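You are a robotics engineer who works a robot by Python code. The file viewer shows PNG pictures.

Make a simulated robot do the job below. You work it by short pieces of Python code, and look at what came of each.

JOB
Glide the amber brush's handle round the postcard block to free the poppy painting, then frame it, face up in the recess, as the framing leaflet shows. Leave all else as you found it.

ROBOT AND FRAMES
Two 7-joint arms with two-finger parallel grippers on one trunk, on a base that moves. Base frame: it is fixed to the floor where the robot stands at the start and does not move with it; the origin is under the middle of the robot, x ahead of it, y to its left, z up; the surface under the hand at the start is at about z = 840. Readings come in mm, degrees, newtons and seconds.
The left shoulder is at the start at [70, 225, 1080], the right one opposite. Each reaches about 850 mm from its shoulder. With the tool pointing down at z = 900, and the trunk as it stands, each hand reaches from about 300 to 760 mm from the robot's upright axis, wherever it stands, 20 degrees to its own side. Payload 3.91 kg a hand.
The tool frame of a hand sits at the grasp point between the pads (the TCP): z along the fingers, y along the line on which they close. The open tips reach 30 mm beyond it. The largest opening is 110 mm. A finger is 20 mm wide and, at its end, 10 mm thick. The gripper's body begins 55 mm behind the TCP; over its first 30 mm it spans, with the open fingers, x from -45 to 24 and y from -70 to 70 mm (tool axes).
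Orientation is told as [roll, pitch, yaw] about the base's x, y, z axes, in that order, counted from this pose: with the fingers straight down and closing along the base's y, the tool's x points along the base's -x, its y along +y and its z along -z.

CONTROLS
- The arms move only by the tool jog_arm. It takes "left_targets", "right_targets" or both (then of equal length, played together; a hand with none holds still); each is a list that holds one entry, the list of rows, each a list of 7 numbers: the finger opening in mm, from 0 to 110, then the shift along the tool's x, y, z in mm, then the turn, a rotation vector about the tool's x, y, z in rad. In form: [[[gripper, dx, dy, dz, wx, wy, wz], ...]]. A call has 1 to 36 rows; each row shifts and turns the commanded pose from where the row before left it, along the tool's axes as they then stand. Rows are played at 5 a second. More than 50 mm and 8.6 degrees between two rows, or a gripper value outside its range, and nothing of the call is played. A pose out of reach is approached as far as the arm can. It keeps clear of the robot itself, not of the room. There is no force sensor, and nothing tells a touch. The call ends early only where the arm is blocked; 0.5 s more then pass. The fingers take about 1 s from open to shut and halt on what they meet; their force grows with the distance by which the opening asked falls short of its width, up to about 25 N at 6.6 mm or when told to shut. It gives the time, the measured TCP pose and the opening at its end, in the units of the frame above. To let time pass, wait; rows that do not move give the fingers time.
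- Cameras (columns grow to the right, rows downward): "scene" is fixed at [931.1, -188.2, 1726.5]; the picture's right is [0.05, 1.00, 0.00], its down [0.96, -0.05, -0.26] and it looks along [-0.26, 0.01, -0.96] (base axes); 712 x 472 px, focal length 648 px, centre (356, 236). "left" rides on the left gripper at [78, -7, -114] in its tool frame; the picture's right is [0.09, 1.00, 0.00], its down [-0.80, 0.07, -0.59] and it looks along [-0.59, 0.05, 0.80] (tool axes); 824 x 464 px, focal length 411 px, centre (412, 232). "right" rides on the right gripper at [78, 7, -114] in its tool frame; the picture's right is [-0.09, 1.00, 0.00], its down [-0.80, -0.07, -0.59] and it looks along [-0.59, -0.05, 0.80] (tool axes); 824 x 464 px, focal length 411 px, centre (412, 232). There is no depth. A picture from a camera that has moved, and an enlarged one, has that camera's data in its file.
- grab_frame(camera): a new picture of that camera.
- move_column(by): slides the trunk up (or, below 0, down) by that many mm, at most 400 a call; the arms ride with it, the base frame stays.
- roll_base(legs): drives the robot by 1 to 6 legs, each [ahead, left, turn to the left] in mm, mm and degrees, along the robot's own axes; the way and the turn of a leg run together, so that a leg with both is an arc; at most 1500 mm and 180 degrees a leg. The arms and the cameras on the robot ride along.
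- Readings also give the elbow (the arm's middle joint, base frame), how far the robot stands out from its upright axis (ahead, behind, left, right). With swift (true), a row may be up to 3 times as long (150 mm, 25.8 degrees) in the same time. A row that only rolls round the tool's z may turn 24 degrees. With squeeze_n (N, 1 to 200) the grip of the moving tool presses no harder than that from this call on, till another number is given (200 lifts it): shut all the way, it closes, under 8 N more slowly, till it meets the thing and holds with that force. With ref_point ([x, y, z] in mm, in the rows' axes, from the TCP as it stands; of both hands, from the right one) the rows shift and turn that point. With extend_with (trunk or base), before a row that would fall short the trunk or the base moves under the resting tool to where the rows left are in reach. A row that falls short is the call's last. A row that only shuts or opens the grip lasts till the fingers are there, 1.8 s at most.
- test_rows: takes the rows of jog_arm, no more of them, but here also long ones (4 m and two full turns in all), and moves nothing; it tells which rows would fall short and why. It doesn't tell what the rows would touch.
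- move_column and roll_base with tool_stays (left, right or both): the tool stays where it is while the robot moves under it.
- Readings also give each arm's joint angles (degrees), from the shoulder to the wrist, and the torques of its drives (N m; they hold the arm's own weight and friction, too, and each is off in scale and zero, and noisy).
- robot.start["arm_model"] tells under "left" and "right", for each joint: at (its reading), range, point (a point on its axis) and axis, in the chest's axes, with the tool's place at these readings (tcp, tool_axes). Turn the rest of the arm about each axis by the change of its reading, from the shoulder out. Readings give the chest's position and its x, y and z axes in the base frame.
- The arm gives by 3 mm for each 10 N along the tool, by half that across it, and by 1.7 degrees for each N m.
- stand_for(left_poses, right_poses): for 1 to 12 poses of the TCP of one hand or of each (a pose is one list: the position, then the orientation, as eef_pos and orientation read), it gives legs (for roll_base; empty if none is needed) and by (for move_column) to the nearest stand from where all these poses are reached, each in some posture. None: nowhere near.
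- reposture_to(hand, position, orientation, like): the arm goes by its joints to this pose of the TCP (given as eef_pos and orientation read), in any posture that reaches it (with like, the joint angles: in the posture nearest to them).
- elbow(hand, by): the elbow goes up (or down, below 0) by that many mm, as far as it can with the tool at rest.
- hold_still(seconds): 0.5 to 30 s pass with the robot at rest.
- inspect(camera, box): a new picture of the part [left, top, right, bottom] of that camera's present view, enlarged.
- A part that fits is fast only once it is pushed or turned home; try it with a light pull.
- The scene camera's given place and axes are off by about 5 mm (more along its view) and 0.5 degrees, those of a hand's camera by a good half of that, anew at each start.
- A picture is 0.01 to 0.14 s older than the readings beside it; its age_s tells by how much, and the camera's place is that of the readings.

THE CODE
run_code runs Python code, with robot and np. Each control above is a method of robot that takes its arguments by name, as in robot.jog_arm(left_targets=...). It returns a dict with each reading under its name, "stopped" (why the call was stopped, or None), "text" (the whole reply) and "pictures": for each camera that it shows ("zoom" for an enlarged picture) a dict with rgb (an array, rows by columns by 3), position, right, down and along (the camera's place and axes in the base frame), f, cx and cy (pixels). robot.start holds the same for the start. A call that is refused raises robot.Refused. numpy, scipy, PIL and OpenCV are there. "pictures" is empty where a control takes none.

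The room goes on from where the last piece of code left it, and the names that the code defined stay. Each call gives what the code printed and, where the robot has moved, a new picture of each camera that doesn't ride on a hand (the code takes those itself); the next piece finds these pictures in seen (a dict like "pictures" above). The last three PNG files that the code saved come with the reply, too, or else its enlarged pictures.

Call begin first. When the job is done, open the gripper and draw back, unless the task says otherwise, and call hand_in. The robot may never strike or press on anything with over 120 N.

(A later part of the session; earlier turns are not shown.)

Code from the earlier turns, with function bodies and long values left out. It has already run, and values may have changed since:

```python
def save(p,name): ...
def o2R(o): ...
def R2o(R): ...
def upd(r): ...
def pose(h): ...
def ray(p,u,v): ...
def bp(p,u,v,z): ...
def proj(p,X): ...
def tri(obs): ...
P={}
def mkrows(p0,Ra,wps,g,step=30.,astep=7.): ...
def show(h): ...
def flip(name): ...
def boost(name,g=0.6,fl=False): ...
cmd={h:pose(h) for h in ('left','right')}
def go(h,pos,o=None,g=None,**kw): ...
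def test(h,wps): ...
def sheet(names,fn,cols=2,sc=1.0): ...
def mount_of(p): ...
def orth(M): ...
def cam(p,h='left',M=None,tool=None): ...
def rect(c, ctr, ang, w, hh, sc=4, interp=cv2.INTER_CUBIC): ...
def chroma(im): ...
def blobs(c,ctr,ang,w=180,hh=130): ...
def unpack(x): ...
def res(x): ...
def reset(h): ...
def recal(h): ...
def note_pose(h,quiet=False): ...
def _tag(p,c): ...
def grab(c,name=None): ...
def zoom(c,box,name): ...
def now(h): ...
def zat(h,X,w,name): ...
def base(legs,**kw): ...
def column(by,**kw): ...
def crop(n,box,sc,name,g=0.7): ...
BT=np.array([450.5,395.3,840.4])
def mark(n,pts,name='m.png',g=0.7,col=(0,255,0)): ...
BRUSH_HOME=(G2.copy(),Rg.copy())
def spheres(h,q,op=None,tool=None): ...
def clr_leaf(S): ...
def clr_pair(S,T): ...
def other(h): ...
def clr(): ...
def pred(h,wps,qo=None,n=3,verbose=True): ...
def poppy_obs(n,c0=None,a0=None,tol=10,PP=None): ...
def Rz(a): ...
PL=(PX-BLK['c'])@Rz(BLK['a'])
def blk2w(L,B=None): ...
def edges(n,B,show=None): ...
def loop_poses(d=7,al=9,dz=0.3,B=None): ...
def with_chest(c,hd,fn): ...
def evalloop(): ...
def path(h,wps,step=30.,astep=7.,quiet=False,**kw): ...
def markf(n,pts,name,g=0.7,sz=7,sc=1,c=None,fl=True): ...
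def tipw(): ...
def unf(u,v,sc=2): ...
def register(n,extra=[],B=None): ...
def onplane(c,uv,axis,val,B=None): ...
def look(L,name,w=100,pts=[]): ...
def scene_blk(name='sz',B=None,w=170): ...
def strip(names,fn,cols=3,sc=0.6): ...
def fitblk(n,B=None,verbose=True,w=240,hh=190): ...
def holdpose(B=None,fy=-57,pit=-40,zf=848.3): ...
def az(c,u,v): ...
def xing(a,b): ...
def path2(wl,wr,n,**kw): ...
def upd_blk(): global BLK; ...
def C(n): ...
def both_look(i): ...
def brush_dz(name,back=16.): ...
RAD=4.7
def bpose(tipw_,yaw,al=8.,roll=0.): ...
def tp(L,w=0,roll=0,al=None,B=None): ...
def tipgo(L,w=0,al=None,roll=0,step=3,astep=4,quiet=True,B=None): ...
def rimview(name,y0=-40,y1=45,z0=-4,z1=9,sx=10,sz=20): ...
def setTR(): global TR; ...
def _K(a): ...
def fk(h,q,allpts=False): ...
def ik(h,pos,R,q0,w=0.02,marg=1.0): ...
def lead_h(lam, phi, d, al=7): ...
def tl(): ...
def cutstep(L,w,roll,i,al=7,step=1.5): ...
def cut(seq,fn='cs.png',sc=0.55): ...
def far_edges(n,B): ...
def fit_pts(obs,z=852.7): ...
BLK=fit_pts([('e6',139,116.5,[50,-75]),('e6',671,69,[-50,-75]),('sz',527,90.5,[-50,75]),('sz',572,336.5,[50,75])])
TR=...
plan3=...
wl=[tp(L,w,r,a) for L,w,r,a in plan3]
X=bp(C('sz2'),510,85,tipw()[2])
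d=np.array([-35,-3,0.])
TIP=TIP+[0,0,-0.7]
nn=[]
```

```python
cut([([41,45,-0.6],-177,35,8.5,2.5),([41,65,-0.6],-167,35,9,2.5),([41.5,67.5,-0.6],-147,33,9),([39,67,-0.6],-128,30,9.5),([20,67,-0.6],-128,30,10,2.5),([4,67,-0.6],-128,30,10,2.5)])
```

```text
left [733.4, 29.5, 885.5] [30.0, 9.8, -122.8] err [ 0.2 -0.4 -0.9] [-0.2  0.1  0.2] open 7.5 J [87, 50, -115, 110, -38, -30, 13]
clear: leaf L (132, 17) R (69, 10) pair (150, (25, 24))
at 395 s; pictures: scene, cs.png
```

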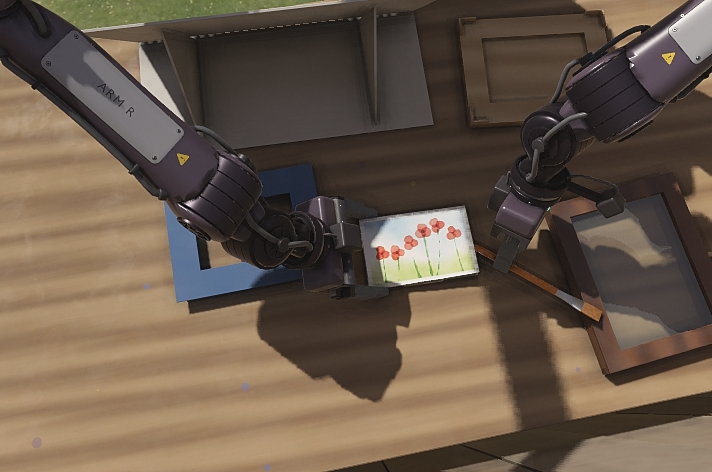

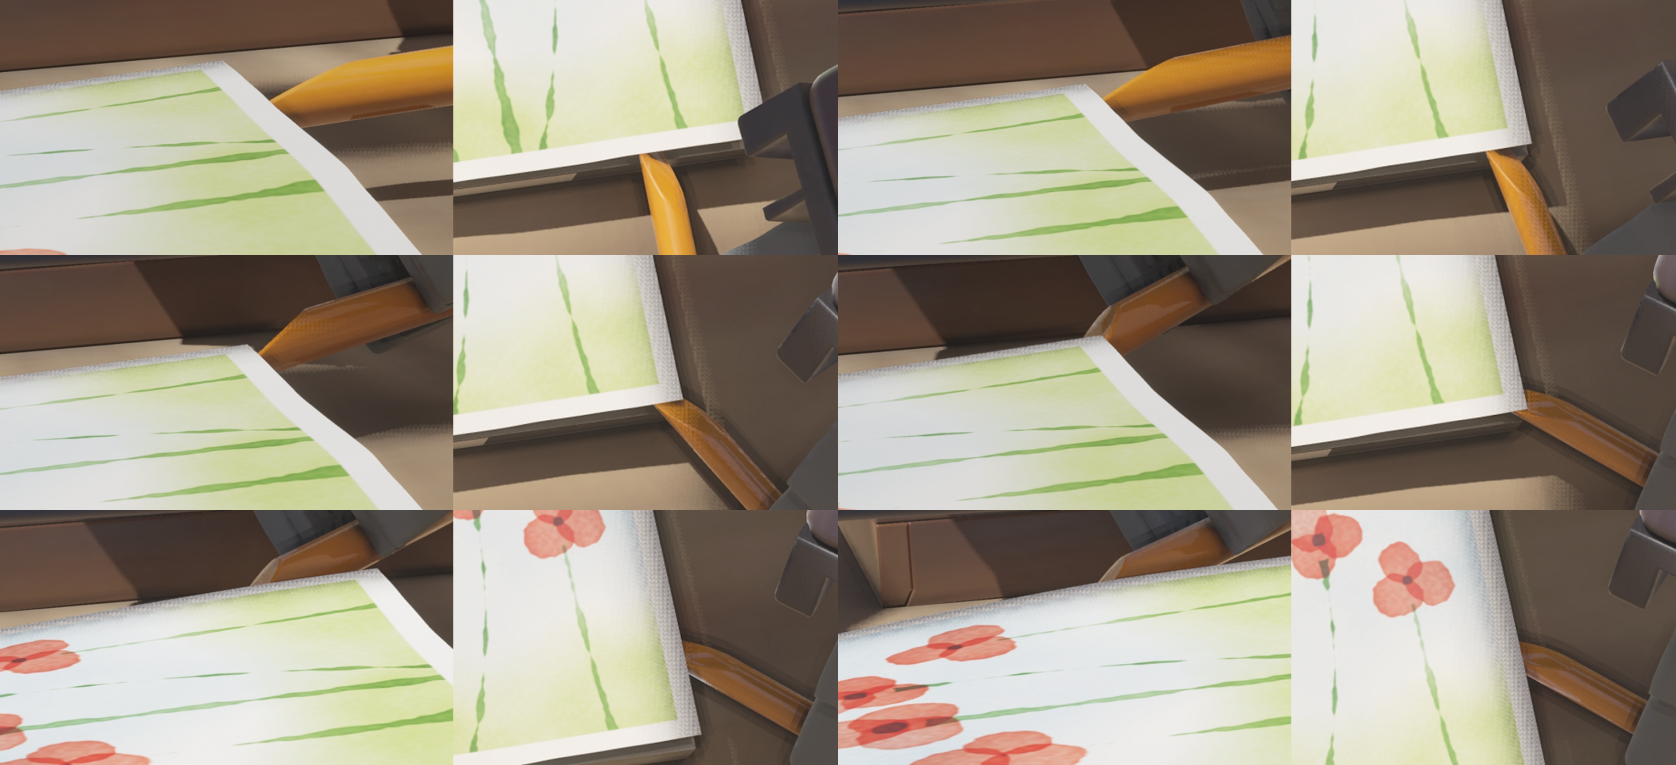

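```python
d=np.array([58,4,0.])
path2((cmd['left'][0]+d,cmd['left'][1]),(cmd['right'][0]+d,cmd['right'][1]),24);clr()
BLK['c']=BLK['c']+d;setTR()
tipgo([-20,66.5,-0.6],w=-122,roll=33,al=10.5,step=2.5)
zat('scene',blk2w([-22,68,0]),90,'sz2')
t,R=cmd['left'];A=TIP-[0,0,RAD]
markf('sz2',[blk2w([-50,75,0]),blk2w([-50,45,0])]+[t+R@(A+[s_,0,0]) for s_ in(0,22,35,45)],'sz2.png',fl=False,sc=2)
```

```text
left [789.6, 33.6, 884.9] [30.1, 9.7, -122.9] err [-1.6 -0.3 -1.5] [-0.3  0.1  0.1] open 7.5 J [87, 46, -112, 99, -38, -23, 10]
right [781.1, -157.9, 871.1] [-0.1, -39.9, 94.9] err [ 1.7  0.8 -0.2] [-0.1 -0.1  0.3] open 99.9 J [88, 23, -124, 71, -22, 34, 59]
clear: leaf L (169, 17) R (70, 5) pair (149, (25, 24))
at 403 s; pictures: scene, sz2.png
```

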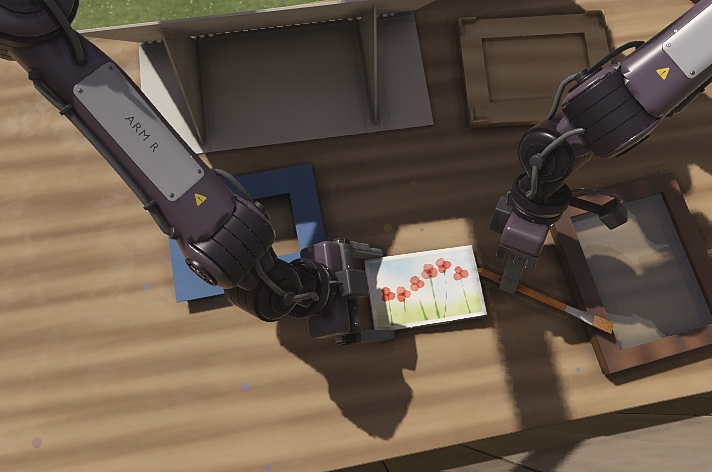

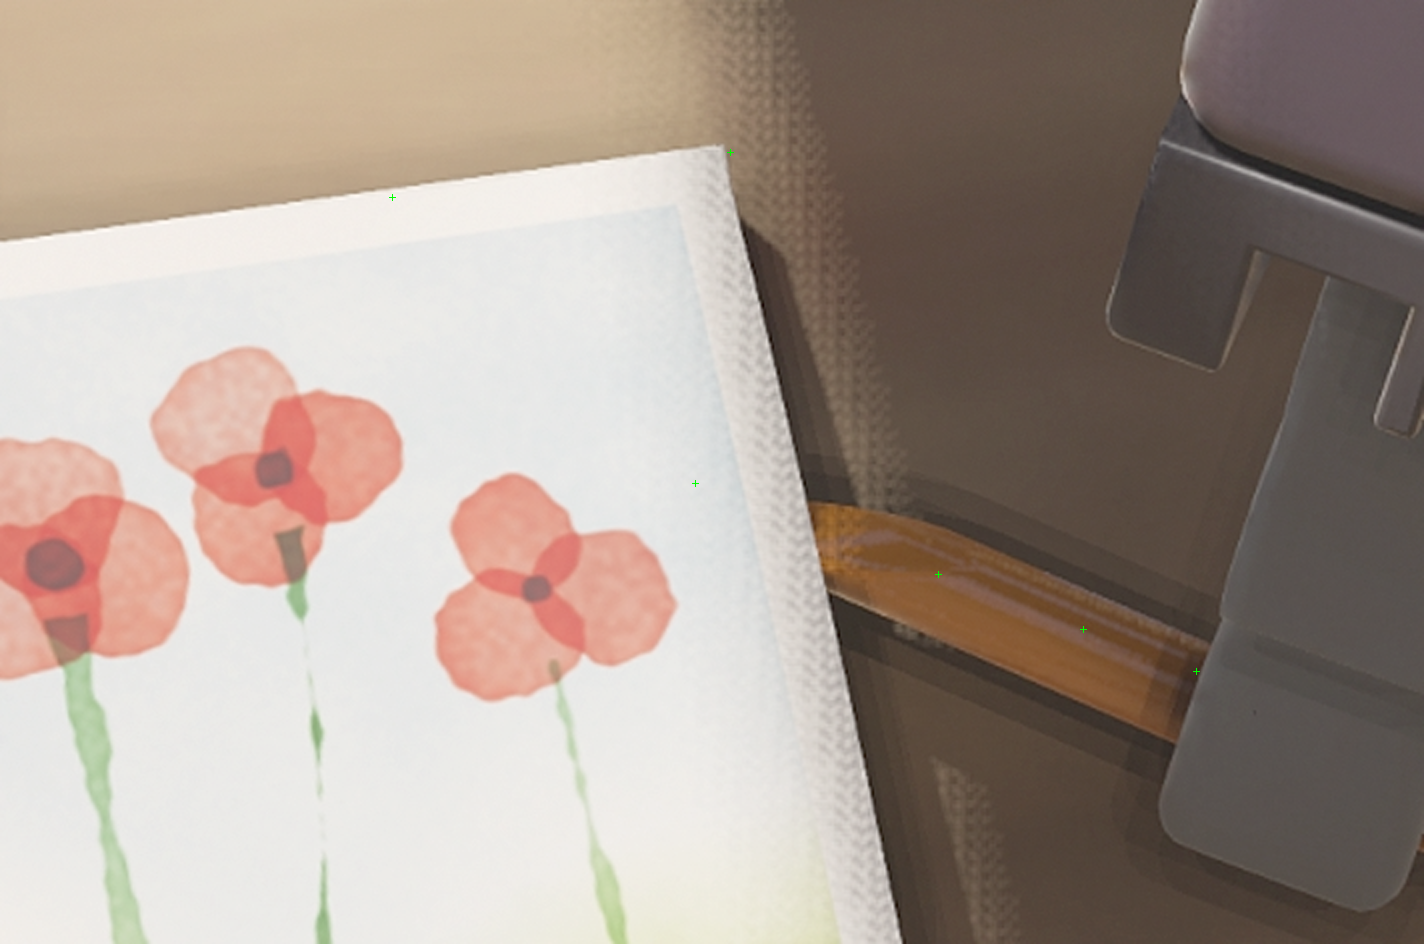

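```python
BLK['c']=BLK['c']+[-0.7,-0.5,0];setTR()
cmd['left']=(cmd['left'][0]+[0.8,-0.3,0],cmd['left'][1])
plan4=[([-30,66.5,-0.7],-112,35,10.5),([-37,66.5,-0.7],-102,35,10.5),([-41,66.5,-0.7],-92,35,10.5),([-43.5,66.5,-0.7],-88,35,10.5)]
pred('left',[tp(L,w,r,a) for L,w,r,a in plan4])
cut(plan4)
```

```text
[741.  33. 886.] [  35.   10. -107.] err 0.0 [85, 47, -113, 110, -42, -41, 30] leaf (116, 17) pair (149, (22, 25))
[725.  32. 886.] [ 35.  10. -97.] err 0.0 [83, 43, -109, 111, -55, -48, 48] leaf (94, 17) pair (145, (22, 25))
[712.  30. 886.] [ 35.  11. -87.] err 0.0 [80, 37, -105, 109, -71, -51, 70] leaf (76, 17) pair (140, (22, 25))
[706.  29. 886.] [ 35.  11. -83.] err 0.0 [79, 35, -104, 108, -77, -51, 79] leaf (71, 17) pair (138, (22, 25))
left [704.5, 27.4, 883.7] [34.9, 10.6, -83.0] err [-1.1 -1.2 -2. ] [0.1 0.1 0. ] open 7.5 J [79, 34, -104, 109, -78, -52, 80]
clear: leaf L (66, 17) R (69, 5) pair (138, (22, 25))
at 408 s; pictures: scene, cs.png
```

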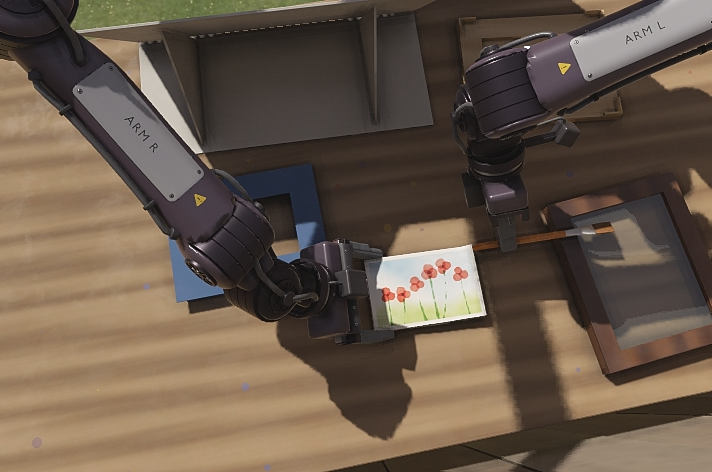

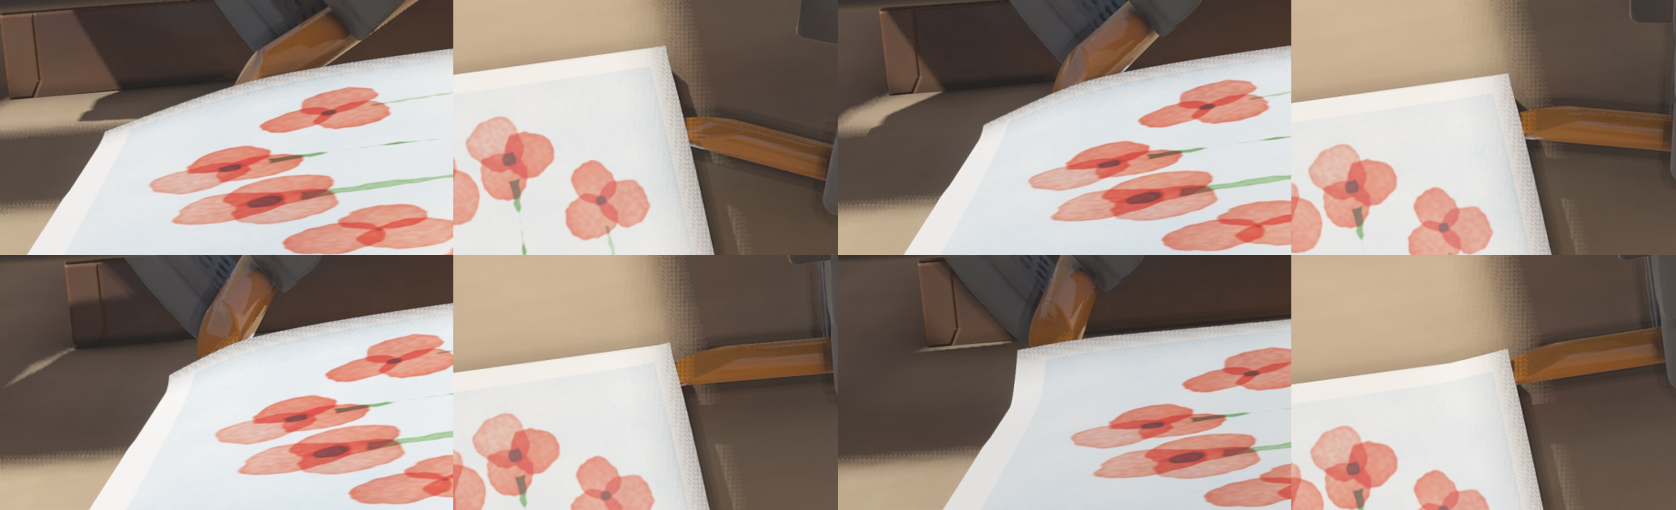

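```python
plan5=[([-43.5,67,-0.7],-68,32,10.5),([-43,66,-0.7],-46,30,10),([-43,58,-0.7],-42,29,9.5),([-43,47,-0.7],-42,28,9.5)]
rest=[([-43,32,-0.7],-42,27,9.5),([-43,15,-0.7],-45,24,9.5),([-43,2,-0.7],-45,20,9.5)]
wl=[tp(L,w,r,a) for L,w,r,a in plan5+rest]
pred('left',wl);r=test('left',wl)
if 'every row' in r['text']: cut(plan5)
```

```text
[691.  20. 886.] [ 32.  11. -63.] err 0.0 [92, 17, -120, 102, -83, -30, 113] leaf (64, 17) pair (120, (18, 22))
[679.   4. 886.] [ 30.  10. -41.] err 0.0 [97, 6, -125, 93, -83, -10, 134] leaf (65, 17) pair (84, (18, 22))
[678.  -7. 886.] [ 29.  10. -37.] err 0.0 [97, 4, -125, 91, -83, -6, 137] leaf (74, 17) pair (74, (18, 22))
[680. -18. 886.] [ 28.   9. -37.] err 0.0 [97, 3, -124, 89, -83, -5, 137] leaf (77, 17) pair (68, (21, 25))
[681. -32. 886.] [ 27.  10. -37.] err 0.0 [96, 1, -124, 87, -83, -4, 136] leaf (79, 17) pair (56, (21, 25))
[685. -46. 887.] [ 24.  10. -40.] err 0.0 [96, 1, -123, 86, -81, -3, 132] leaf (82, 17) pair (47, (21, 25))
[687. -58. 888.] [ 20.  10. -40.] err 0.0 [96, 2, -121, 84, -80, 0, 130] leaf (89, 17) pair (38, (21, 25))
every row is in reach
left [678.1, -18.1, 885.7] [28.4, 9.4, -37.1] err [-1.4 -0.4 -0.5] [ 0.3 -0.3 -0.2] open 7.1 J [100, -1, -131, 91, -77, -1, 140]
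clear: leaf L (67, 17) R (73, 5) pair (72, (21, 25))
at 417 s; pictures: scene, cs.png
```

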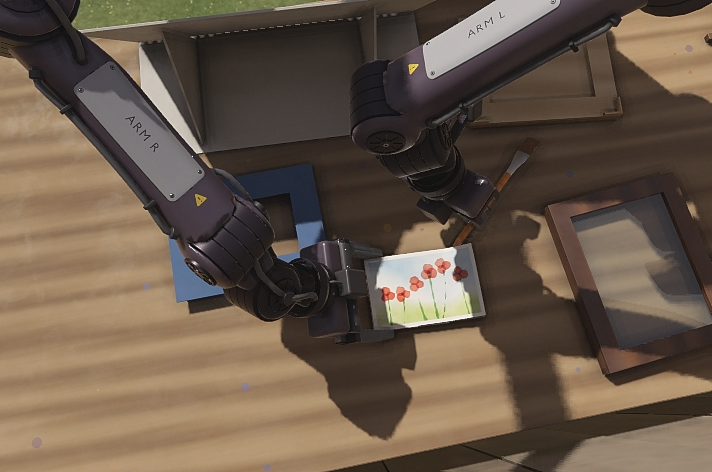

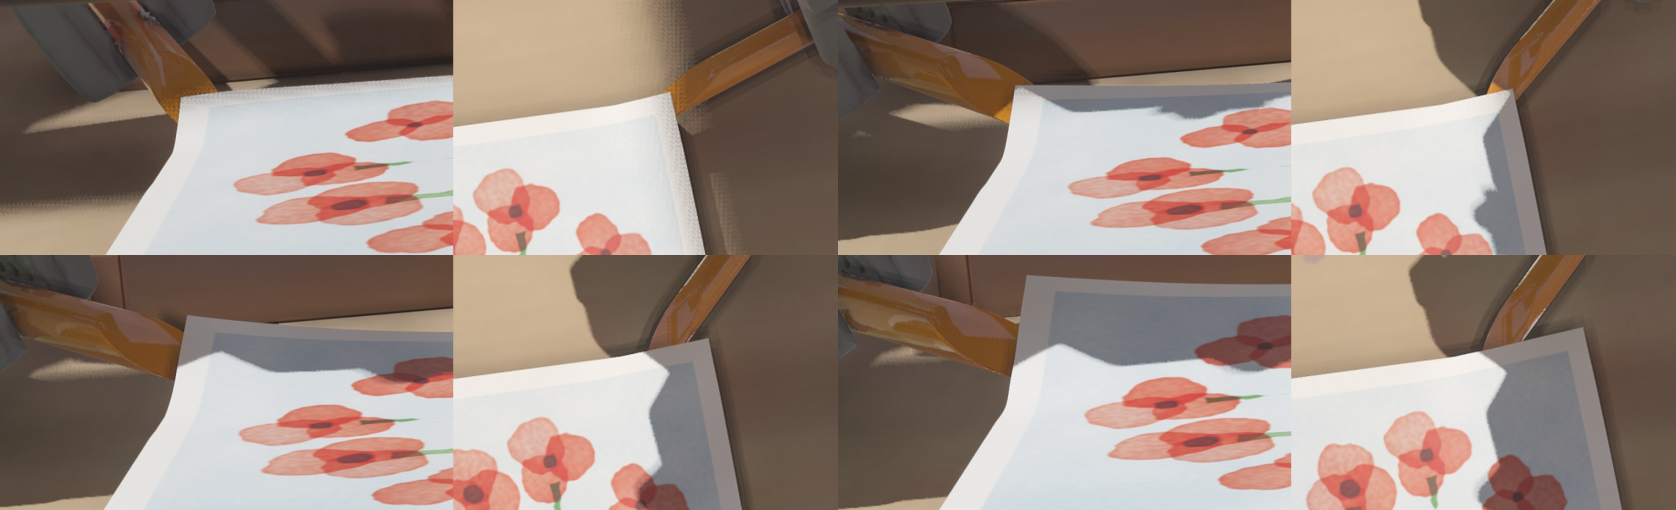

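```python
cut([([-44,37,-0.7],-42,27,9.5),([-44,27,-0.7],-42,26,9.5),([-44,16,-0.7],-45,24,9.5),([-44,4,-0.7],-45,21,9.5)])
zoom('right',[240,110,590,310],'m5');boost('m5',0.75,True)
```

```text
left [682.0, -54.9, 886.4] [21.2, 9.6, -40.2] err [-3.3  1.4 -1. ] [ 0.2 -0.1 -0.2] open 7.1 J [99, -1, -128, 86, -75, 3, 134]
clear: leaf L (82, 17) R (73, 5) pair (46, (21, 25))
at 425 s; pictures: scene, cs.png, m5.png
```

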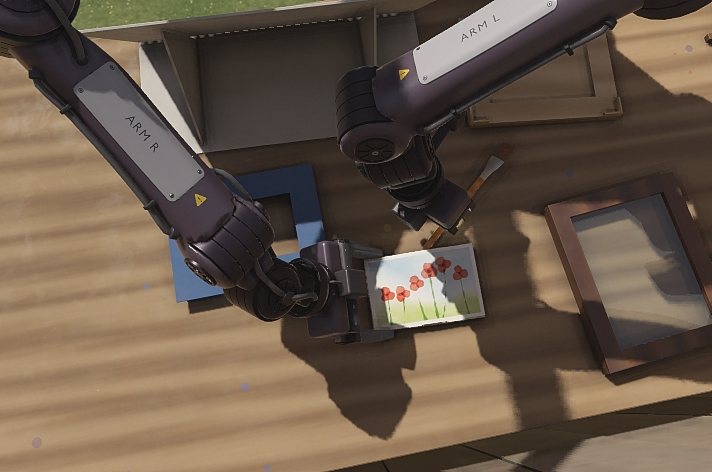

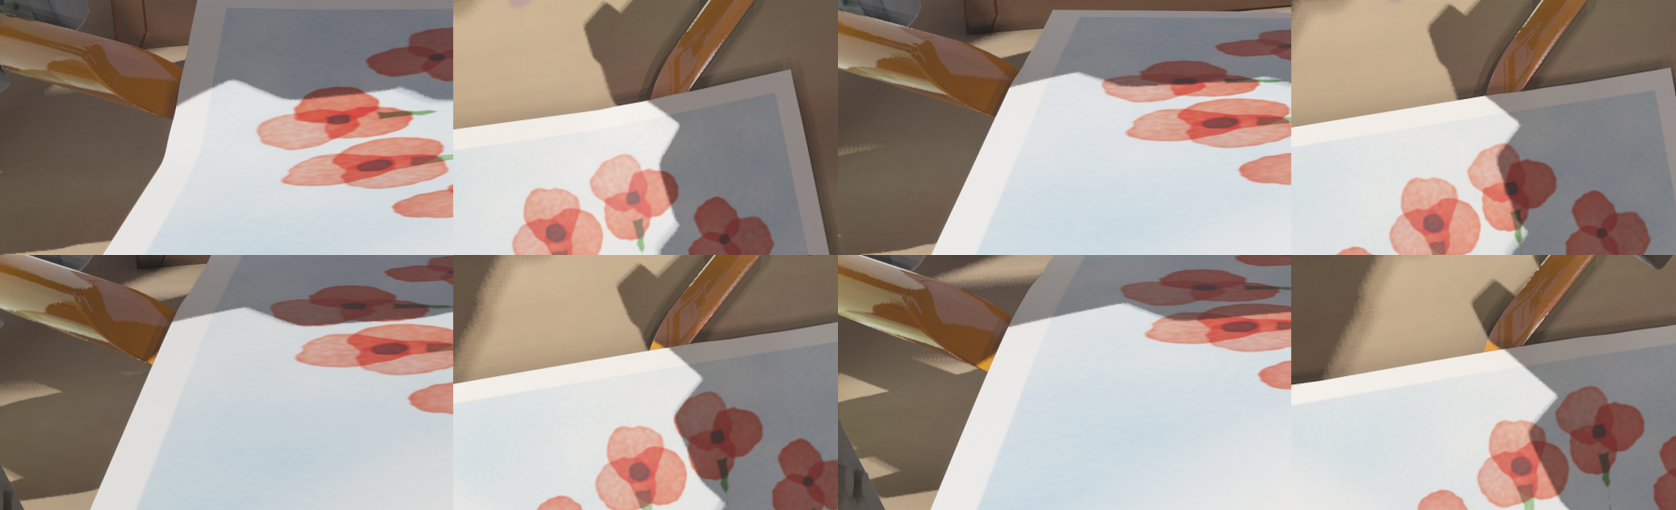

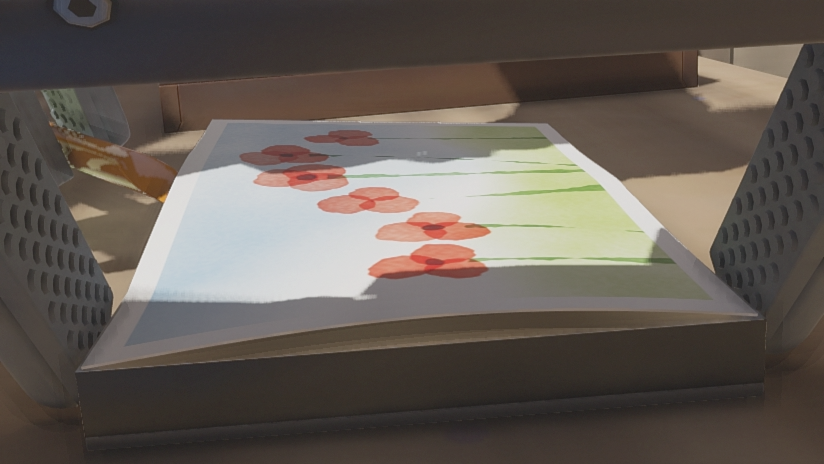

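```python
t,R=cmd['left']
path('left',[(t+R[:,0]*20,R)],step=1.5)
t,R=cmd['left']
path('left',[(t+[0,25,35],R),([680,110,950],o2R([0,8,-45])),([680,230,1000],o2R([0,5,-60]))]);clr()
t,R=cmd['right']
go('right',t,g=110)
path('right',[(t-R[:,2]*25,R)],step=8)
zoom('right',[240,90,590,290],'m5');boost('m5',0.75,True)
upd_blk()
```

```text
left [667.8, -44.3, 890.3] [21.3, 9.6, -40.1] err [-2.4 -0.7 -0.4] [ 0.3 -0.1 -0.1] open 7.1 J [100, 1, -127, 92, -75, 1, 136]
left [677.8, 231.5, 1001.1] [-0.3, 5.3, -59.7] err [-2.2  1.5  1.1] [0.1 0.4 0.3] open 7.1 J [126, 56, -137, 102, -76, 14, 69]
clear: leaf L (227, 0) R (71, 5) pair (330, (0, 0))
right [780.0, -157.4, 870.5] [0.0, -40.0, 94.8] err [ 0.6  1.3 -0.8] [-0.  -0.   0.2] open 109.9 J [88, 23, -124, 71, -22, 34, 59]
right [780.5, -174.5, 889.6] [-0.1, -40.0, 94.8] err [-0.2  0.2 -0.8] [ 0.  -0.1  0.2] open 109.9 J [92, 27, -124, 75, -24, 35, 59]
sz n 4 [773.63 -81.58 852.7 ] a 5.69 scale 0.9995
block moved [-0.55  1.51  0.  ] 0.64
tip local [-40.4 270.2 114.5]
at 433 s; pictures: scene, m5.png, sz.png
```

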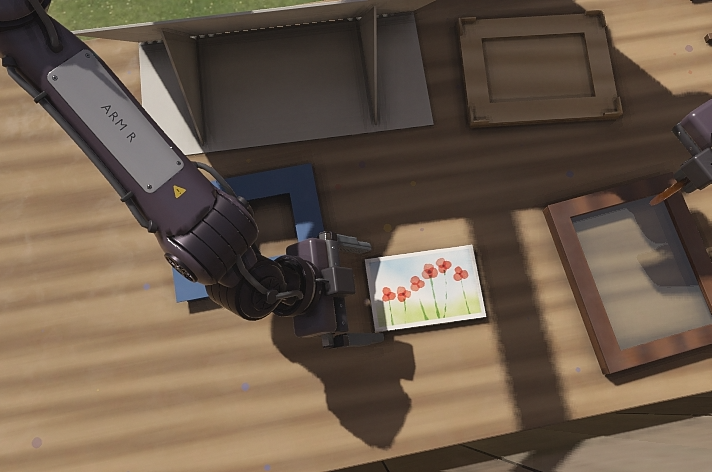

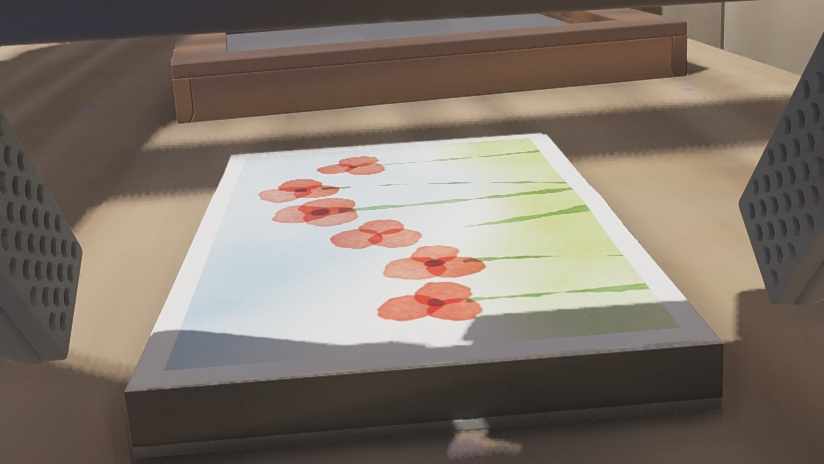

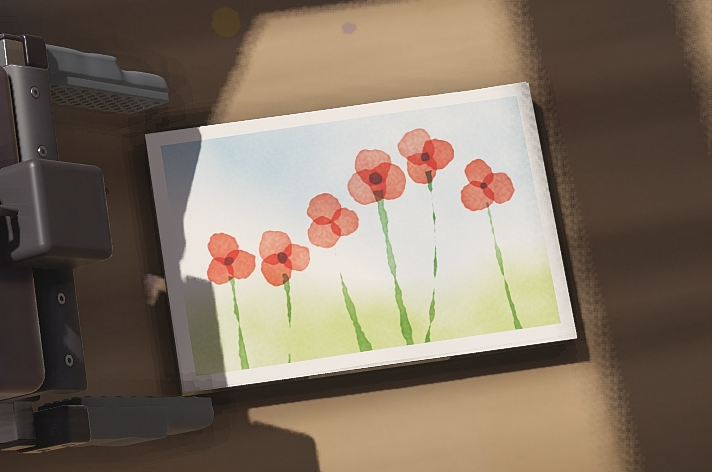

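```python
BLK=dict(c=np.array([773.9,-82.0,852.7]),a=5.3)
Rb=o2R([0,0,BLK['a']+90]);g=BLK['c'].copy();g[2]=873
path('right',[([g[0],g[1]-60,925],o2R([0,-20,95])),([g[0],g[1],905],Rb)]);clr()
grab('right','e4');B=fitblk('e4')
tgt=np.array([722,-52,873.]);wps=[]
for i in range(1,37):
    f=min(1,i/14);wps.append((g+(tgt-g)*f,o2R([0,0,95.3+(188.4-5.3)*i/36])))
pred('right',wps[5::6],n=1);r=test('right',[(g,Rb)]+wps[5::6])
mark('e4',[blk2w([x,y,0]) for x in(-50,50) for y in(-75,-10,10)],'e4.png')
```

```text
right [774.3, -80.5, 904.4] [-0.2, -0.1, 95.4] err [ 0.4  1.5 -0.6] [ 0.1 -0.2  0.1] open 109.9 J [99, -12, -130, 56, -58, 30, 68]
clear: leaf L (221, 0) R (104, 4) pair (170, (18, 16))
e4 n 5 [772.35 -82.2  852.7 ] a 5.64 scale 1.0064
[752. -69. 873.] [  0.   0. 126.] err 0.0 [99, -16, -137, 59, -49, 31, 47] leaf (103, 4) pair (172, (15, 18))
[729. -56. 873.] [  0.   0. 156.] err 0.0 [104, -18, -142, 66, -40, 33, 27] leaf (117, 4) pair (154, (19, 21))
[722. -52. 873.] [   0.    0. -173.] err 0.0 [107, -21, -146, 68, -33, 34, 3] leaf (116, 12) pair (147, (19, 21))
[722. -52. 873.] [   0.    0. -143.] err 0.0 [107, -21, -146, 69, -33, 34, -27] leaf (116, 12) pair (147, (19, 21))
[722. -52. 873.] [   0.    0. -112.] err 0.0 [107, -21, -146, 69, -33, 34, -58] leaf (116, 12) pair (147, (19, 21))
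[722. -52. 873.] [  0.   0. -82.] err 0.0 [107, -21, -146, 69, -33, 34, -89] leaf (116, 12) pair (129, (26, 24))
every row is in reach
at 435 s; pictures: scene, e4.png
```

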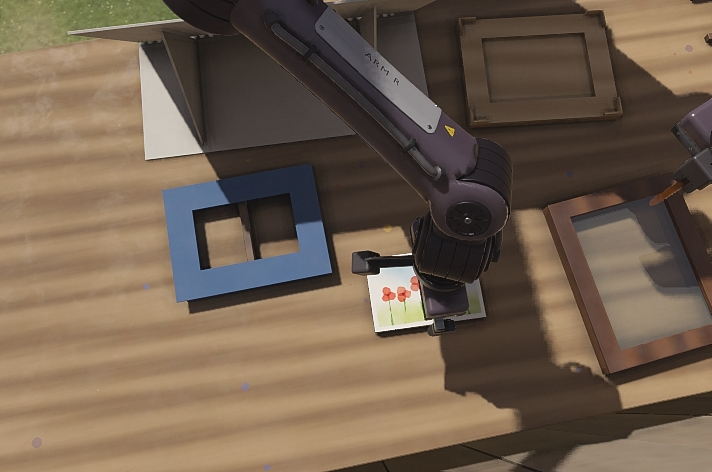

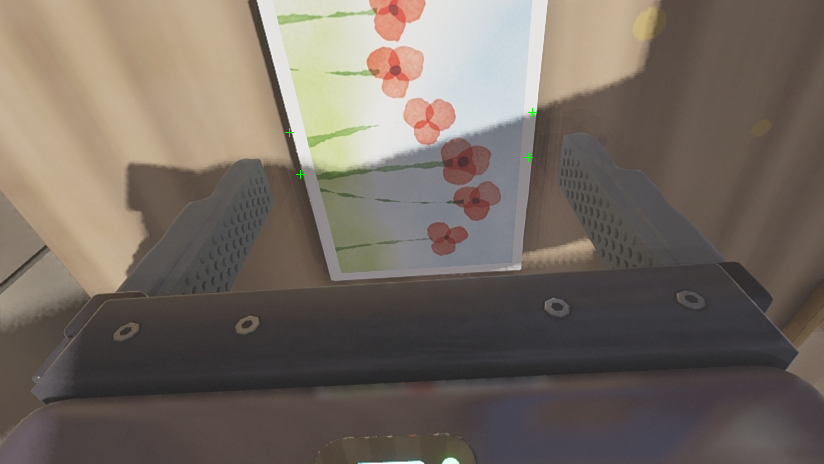

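```python
cmd['right']=(cmd['right'][0]+[1.1,0.8,-0.2],cmd['right'][1])
path('right',[(g,Rb,110,8)])
go('right',g,g=0,squeeze_n=7);r=upd(robot.hold_still(seconds=0.7));print(r['right_opening'])
grab('right','e5')
path('right',wps,astep=3);clr()
grab('right','e6')
```

```text
right [773.0, -81.2, 873.1] [-0.2, -0.1, 95.4] err [-0.9  0.8  0.1] [ 0.1 -0.2  0.1] open 109.9 J [93, -12, -127, 50, -61, 25, 63]
right [773.5, -81.6, 874.2] [-0.1, 0.0, 95.4] err [-0.4  0.4  1.2] [ 0.  -0.1  0.1] open 99.9 J [93, -13, -127, 50, -61, 25, 63]
99.9
right [720.7, -52.8, 872.8] [0.0, -0.2, -81.8] err [-1.3 -0.8 -0.2] [-0.2 -0.  -0.2] open 100.1 J [95, -12, -123, 62, -61, 19, -110]
clear: leaf L (222, 0) R (91, 4) pair (130, (24, 26))
at 454 s; pictures: scene, e5.png, e6.png
```

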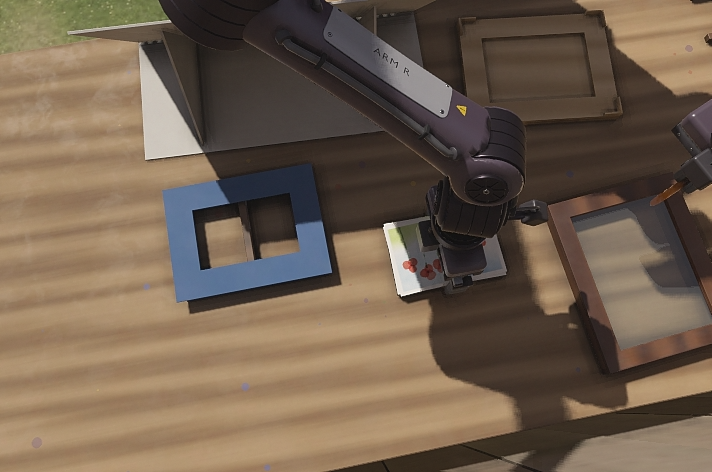

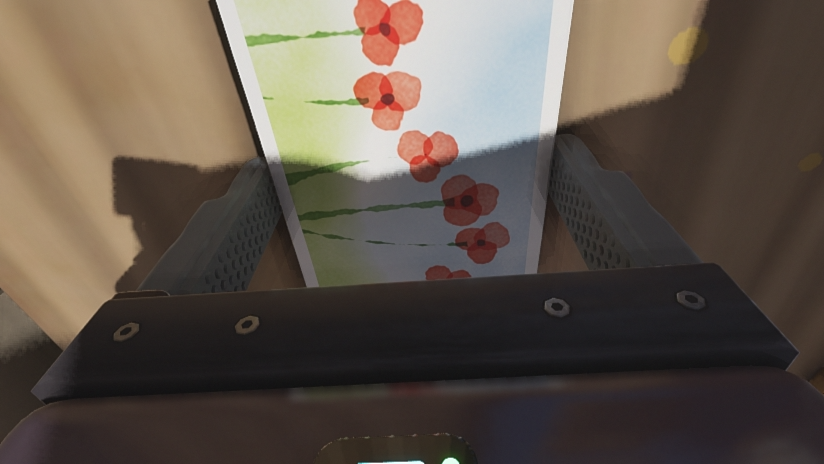

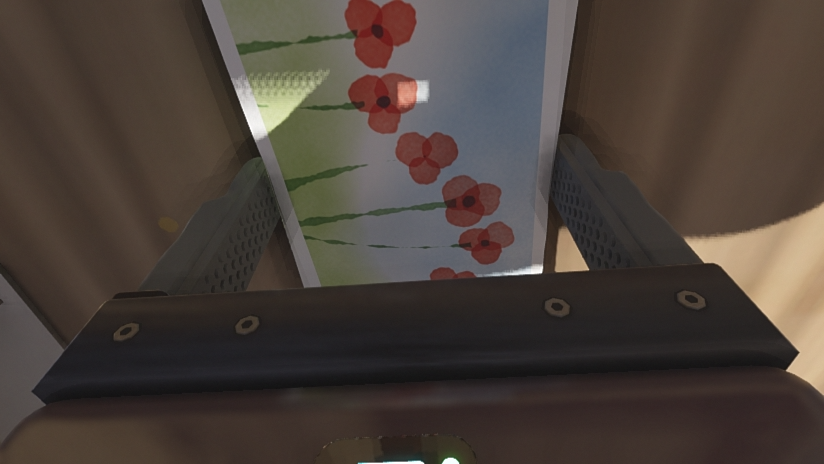

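```python
t,R=cmd['right']
go('right',t,g=110,squeeze_n=200)
path('right',[(t+[0,0,35],R,110,10)])
path('right',[([725,-80,960],o2R([0,0,-170])),([730,-160,1040],o2R([0,0,120])),([740,-280,1200],o2R([0,-10,70]))]);clr()
PL[:6]*=-1;PL[:,2]=0
BLK=dict(c=np.array([722,-52,852.7]),a=8.4)
upd_blk()
```

```text
right [721.0, -52.7, 874.2] [0.2, -0.2, -81.8] err [-1.  -0.7  1.2] [-0.2 -0.2 -0.2] open 110.1 J [95, -12, -123, 62, -61, 19, -110]
right [721.1, -51.9, 909.1] [0.2, -0.2, -81.8] err [-0.9  0.1  1.1] [-0.2 -0.2 -0.2] open 110.1 J [99, -11, -121, 66, -63, 21, -110]
right [736.0, -280.0, 1202.0] [-0.3, -10.0, 70.0] err [-4.  0.  2.] [-0.1 -0.3 -0.1] open 110.1 J [140, 30, -124, 91, -73, 44, 78]
clear: leaf L (222, 0) R (180, 32) pair (330, (0, 0))
sz n 4 [721.66 -50.72 852.7 ] a 10.67 scale 1.0000
block moved [-0.34  1.28  0.  ] 2.21
tip local [ 28.6 232.8 114.5]
at 463 s; pictures: scene, sz.png
```

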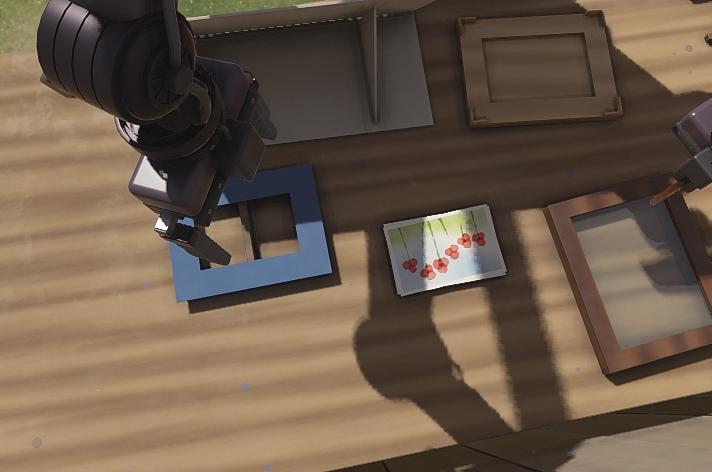

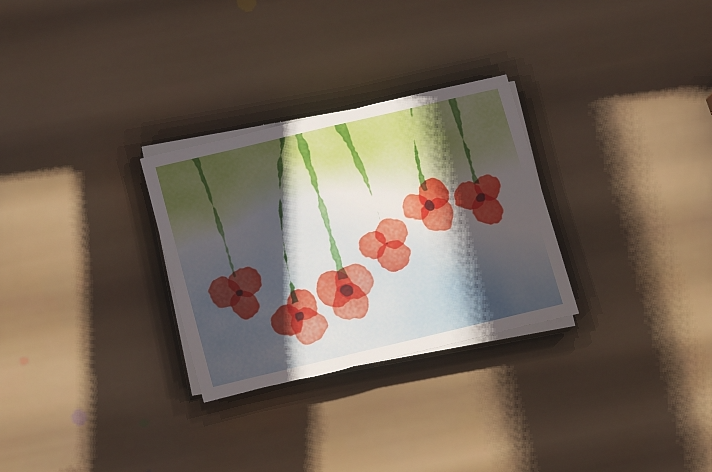

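```python
SH=dict(c=BLK['c'].copy(),a=BLK['a'])
BK=fit_pts([('sz',141,146,[-50,-75]),('sz',514,81,[-50,75]),('sz',574,326,[50,75]),('sz',192,395,[50,-75])],852.1)
go('right',cmd['right'][0]+[0,0,20],quiet=True)
base([[-222,131,0]]);clr()
G2,Rg=BRUSH_HOME;Rg2=o2R([0,2.2,-171.4])
wp=[([490,395,960],o2R([0,2,-120])),([G2[0],G2[1],920],Rg2)]
pred('left',wp+[(G2,Rg2)]);r=test('left',wp+[(G2,Rg2)])
if 'every row' in r['text']:
    path('left',wp);go('left',[G2[0],G2[1],885],step=12);recal('left');grab('left','b7')
```

```text
fit [721.61 -51.39] a 7.50 scale 0.9983 res [0.16 0.14 0.36 0.43]
base None [-6.2, 4.9, -0.4] [458.4, 361.0, 1000.1] [514.9, -148.0, 1221.3]
clear: leaf L (341, 21) R (91, 32) pair (330, (0, 0))
[490. 395. 960.] [   0.    2. -120.] err 0.0 [125, 54, -146, 93, -63, 16, 4] leaf (350, 17) pair (330, (0, 0))
[505. 403. 920.] [   0.    2. -171.] err 0.0 [118, 53, -146, 88, -56, 16, -49] leaf (369, 17) pair (330, (0, 0))
[505. 403. 871.] [   0.    2. -171.] err 0.0 [110, 51, -146, 84, -50, 15, -48] leaf (370, 17) pair (330, (0, 0))
every row is in reach
left [504.6, 402.1, 919.2] [0.1, 1.8, -171.3] err [-0.4 -0.6 -0.8] [-0.2  0.4  0.1] open 7.1 J [106, 60, -124, 86, -68, 8, -55]
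left [505.4, 402.7, 881.9] [0.1, 1.8, -171.3] err [ 0.4 -0.  -3.1] [-0.2  0.4  0.1] open 7.1 J [101, 59, -125, 84, -63, 7, -55]
recal left [-0.   -0.22 -1.3  -0.11  0.25  0.06] 3
at 472 s; pictures: scene, b7.png
```

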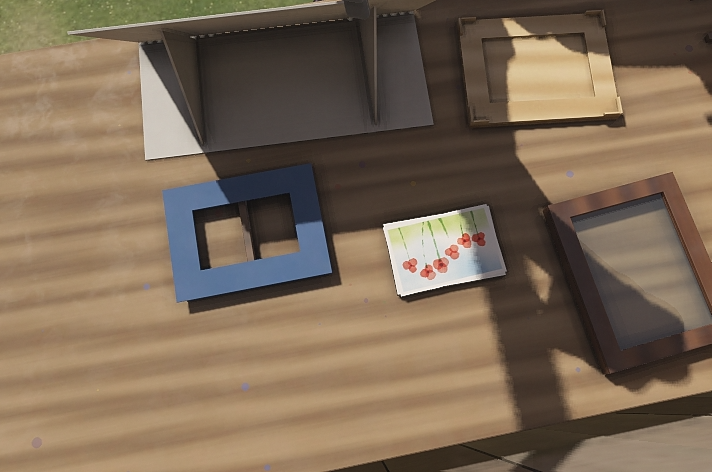

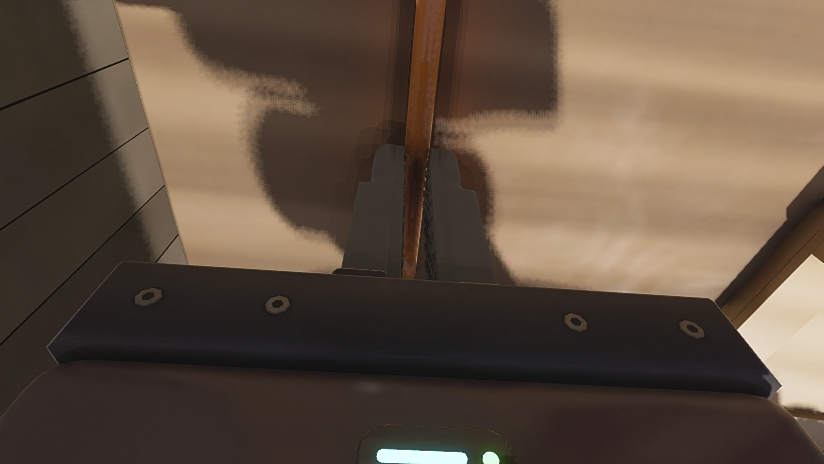

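```python
go('left',[G2[0],G2[1],871.4],step=3)
go('left',cmd['left'][0],g=14);go('left',cmd['left'][0],g=30)
go('left',[G2[0],G2[1],900],step=8)
path('left',[([540,400,960],o2R([0,-10,-81]),110)])
grab('left','b8');mark('b8',[BT,[584,415.4,845]],'b8.png')
```

```text
left [504.2, 401.1, 873.3] [0.1, 2.4, -171.2] err [-0.8 -1.6  1.9] [ 0.  -0.5  0.1] open 7.1 J [99, 58, -125, 84, -62, 6, -55]
left [503.9, 402.0, 871.8] [0.2, 2.3, -171.1] err [-1.1 -0.7  0.4] [-0.1 -0.4  0.2] open 14.3 J [99, 58, -125, 84, -61, 6, -55]
left [504.0, 401.9, 871.8] [0.2, 2.2, -171.1] err [-1.  -0.8  0.4] [-0.1 -0.3  0.2] open 30.4 J [99, 58, -125, 83, -61, 6, -55]
left [504.7, 403.2, 899.9] [0.2, 2.3, -171.1] err [-0.3  0.5 -0.1] [-0.1 -0.4  0.2] open 30.4 J [102, 60, -124, 85, -66, 7, -55]
left [537.8, 398.0, 959.8] [0.3, -10.1, -80.9] err [-2.2 -2.  -0.2] [-0.1 -0.3  0.2] open 109.8 J [101, 58, -112, 74, -74, 18, 26]
at 479 s; pictures: scene, b8.png
```

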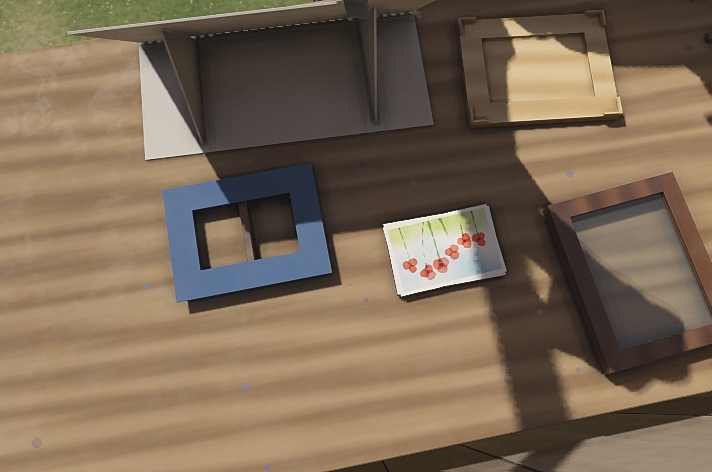

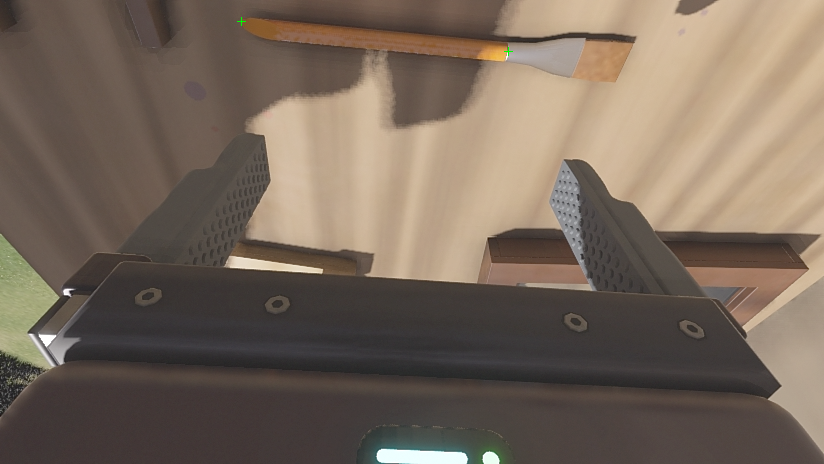

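```python
views=[([445,150,1060],[0,-3,-88]),([450,190,940],[0,-20,-88]),([420,130,1040],[0,0,0]),([450,130,960],[0,-15,0])]
pred('left',[(p,o2R(o)) for p,o in views]);r=test('left',[(p,o2R(o)) for p,o in views])
if 'every row' in r['text']:
    for i,(p,o) in enumerate(views):
        go('left',p,o);grab('left','v%d'%i)
    recal('left');clr()
    sheet(['v%d'%i for i in range(4)],'cs.png',2,1)
```

```text
[ 445.  150. 1060.] [  0.  -3. -88.] err 0.0 [113, 41, -104, 110, -83, 18, 70] leaf (162, 22) pair (199, (18, 25))
[450. 190. 940.] [  0. -20. -88.] err 0.0 [98, 58, -111, 109, -60, 12, 54] leaf (179, 22) pair (238, (18, 32))
[ 420.  130. 1040.] [0. 0. 0.] err 0.0 [111, 38, -103, 114, -83, 15, 166] leaf (109, 30) pair (176, (18, 25))
[450. 130. 960.] [  0. -15.   0.] err 0.0 [103, 38, -111, 117, -71, -11, 167] leaf (103, 31) pair (177, (18, 32))
every row is in reach
left [444.7, 148.6, 1059.7] [0.0, -3.0, -87.7] err [-0.3 -1.4 -0.3] [-0.   0.   0.3] open 109.8 J [124, 39, -116, 112, -74, 23, 74]
left [448.6, 191.0, 939.6] [0.2, -20.1, -88.2] err [-1.4  1.  -0.4] [-0.1 -0.2 -0.1] open 109.8 J [108, 56, -124, 111, -52, 14, 57]
left [418.4, 129.1, 1038.6] [-0.1, -0.4, -0.2] err [-1.6 -0.9 -1.4] [-0.1 -0.4 -0.2] open 109.8 J [121, 36, -114, 117, -74, 19, 169]
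left [450.5, 130.5, 959.5] [0.1, -15.1, -0.2] err [ 0.5  0.5 -0.5] [ 0.1 -0.1 -0.2] open 109.8 J [110, 36, -119, 118, -65, -9, 170]
recal left [-0.68 -0.46 -0.02 -0.03 -0.21  0.06] 12
clear: leaf L (104, 31) R (89, 32) pair (185, (18, 32))
at 488 s; pictures: scene, v2.png, v3.png, cs.png
```

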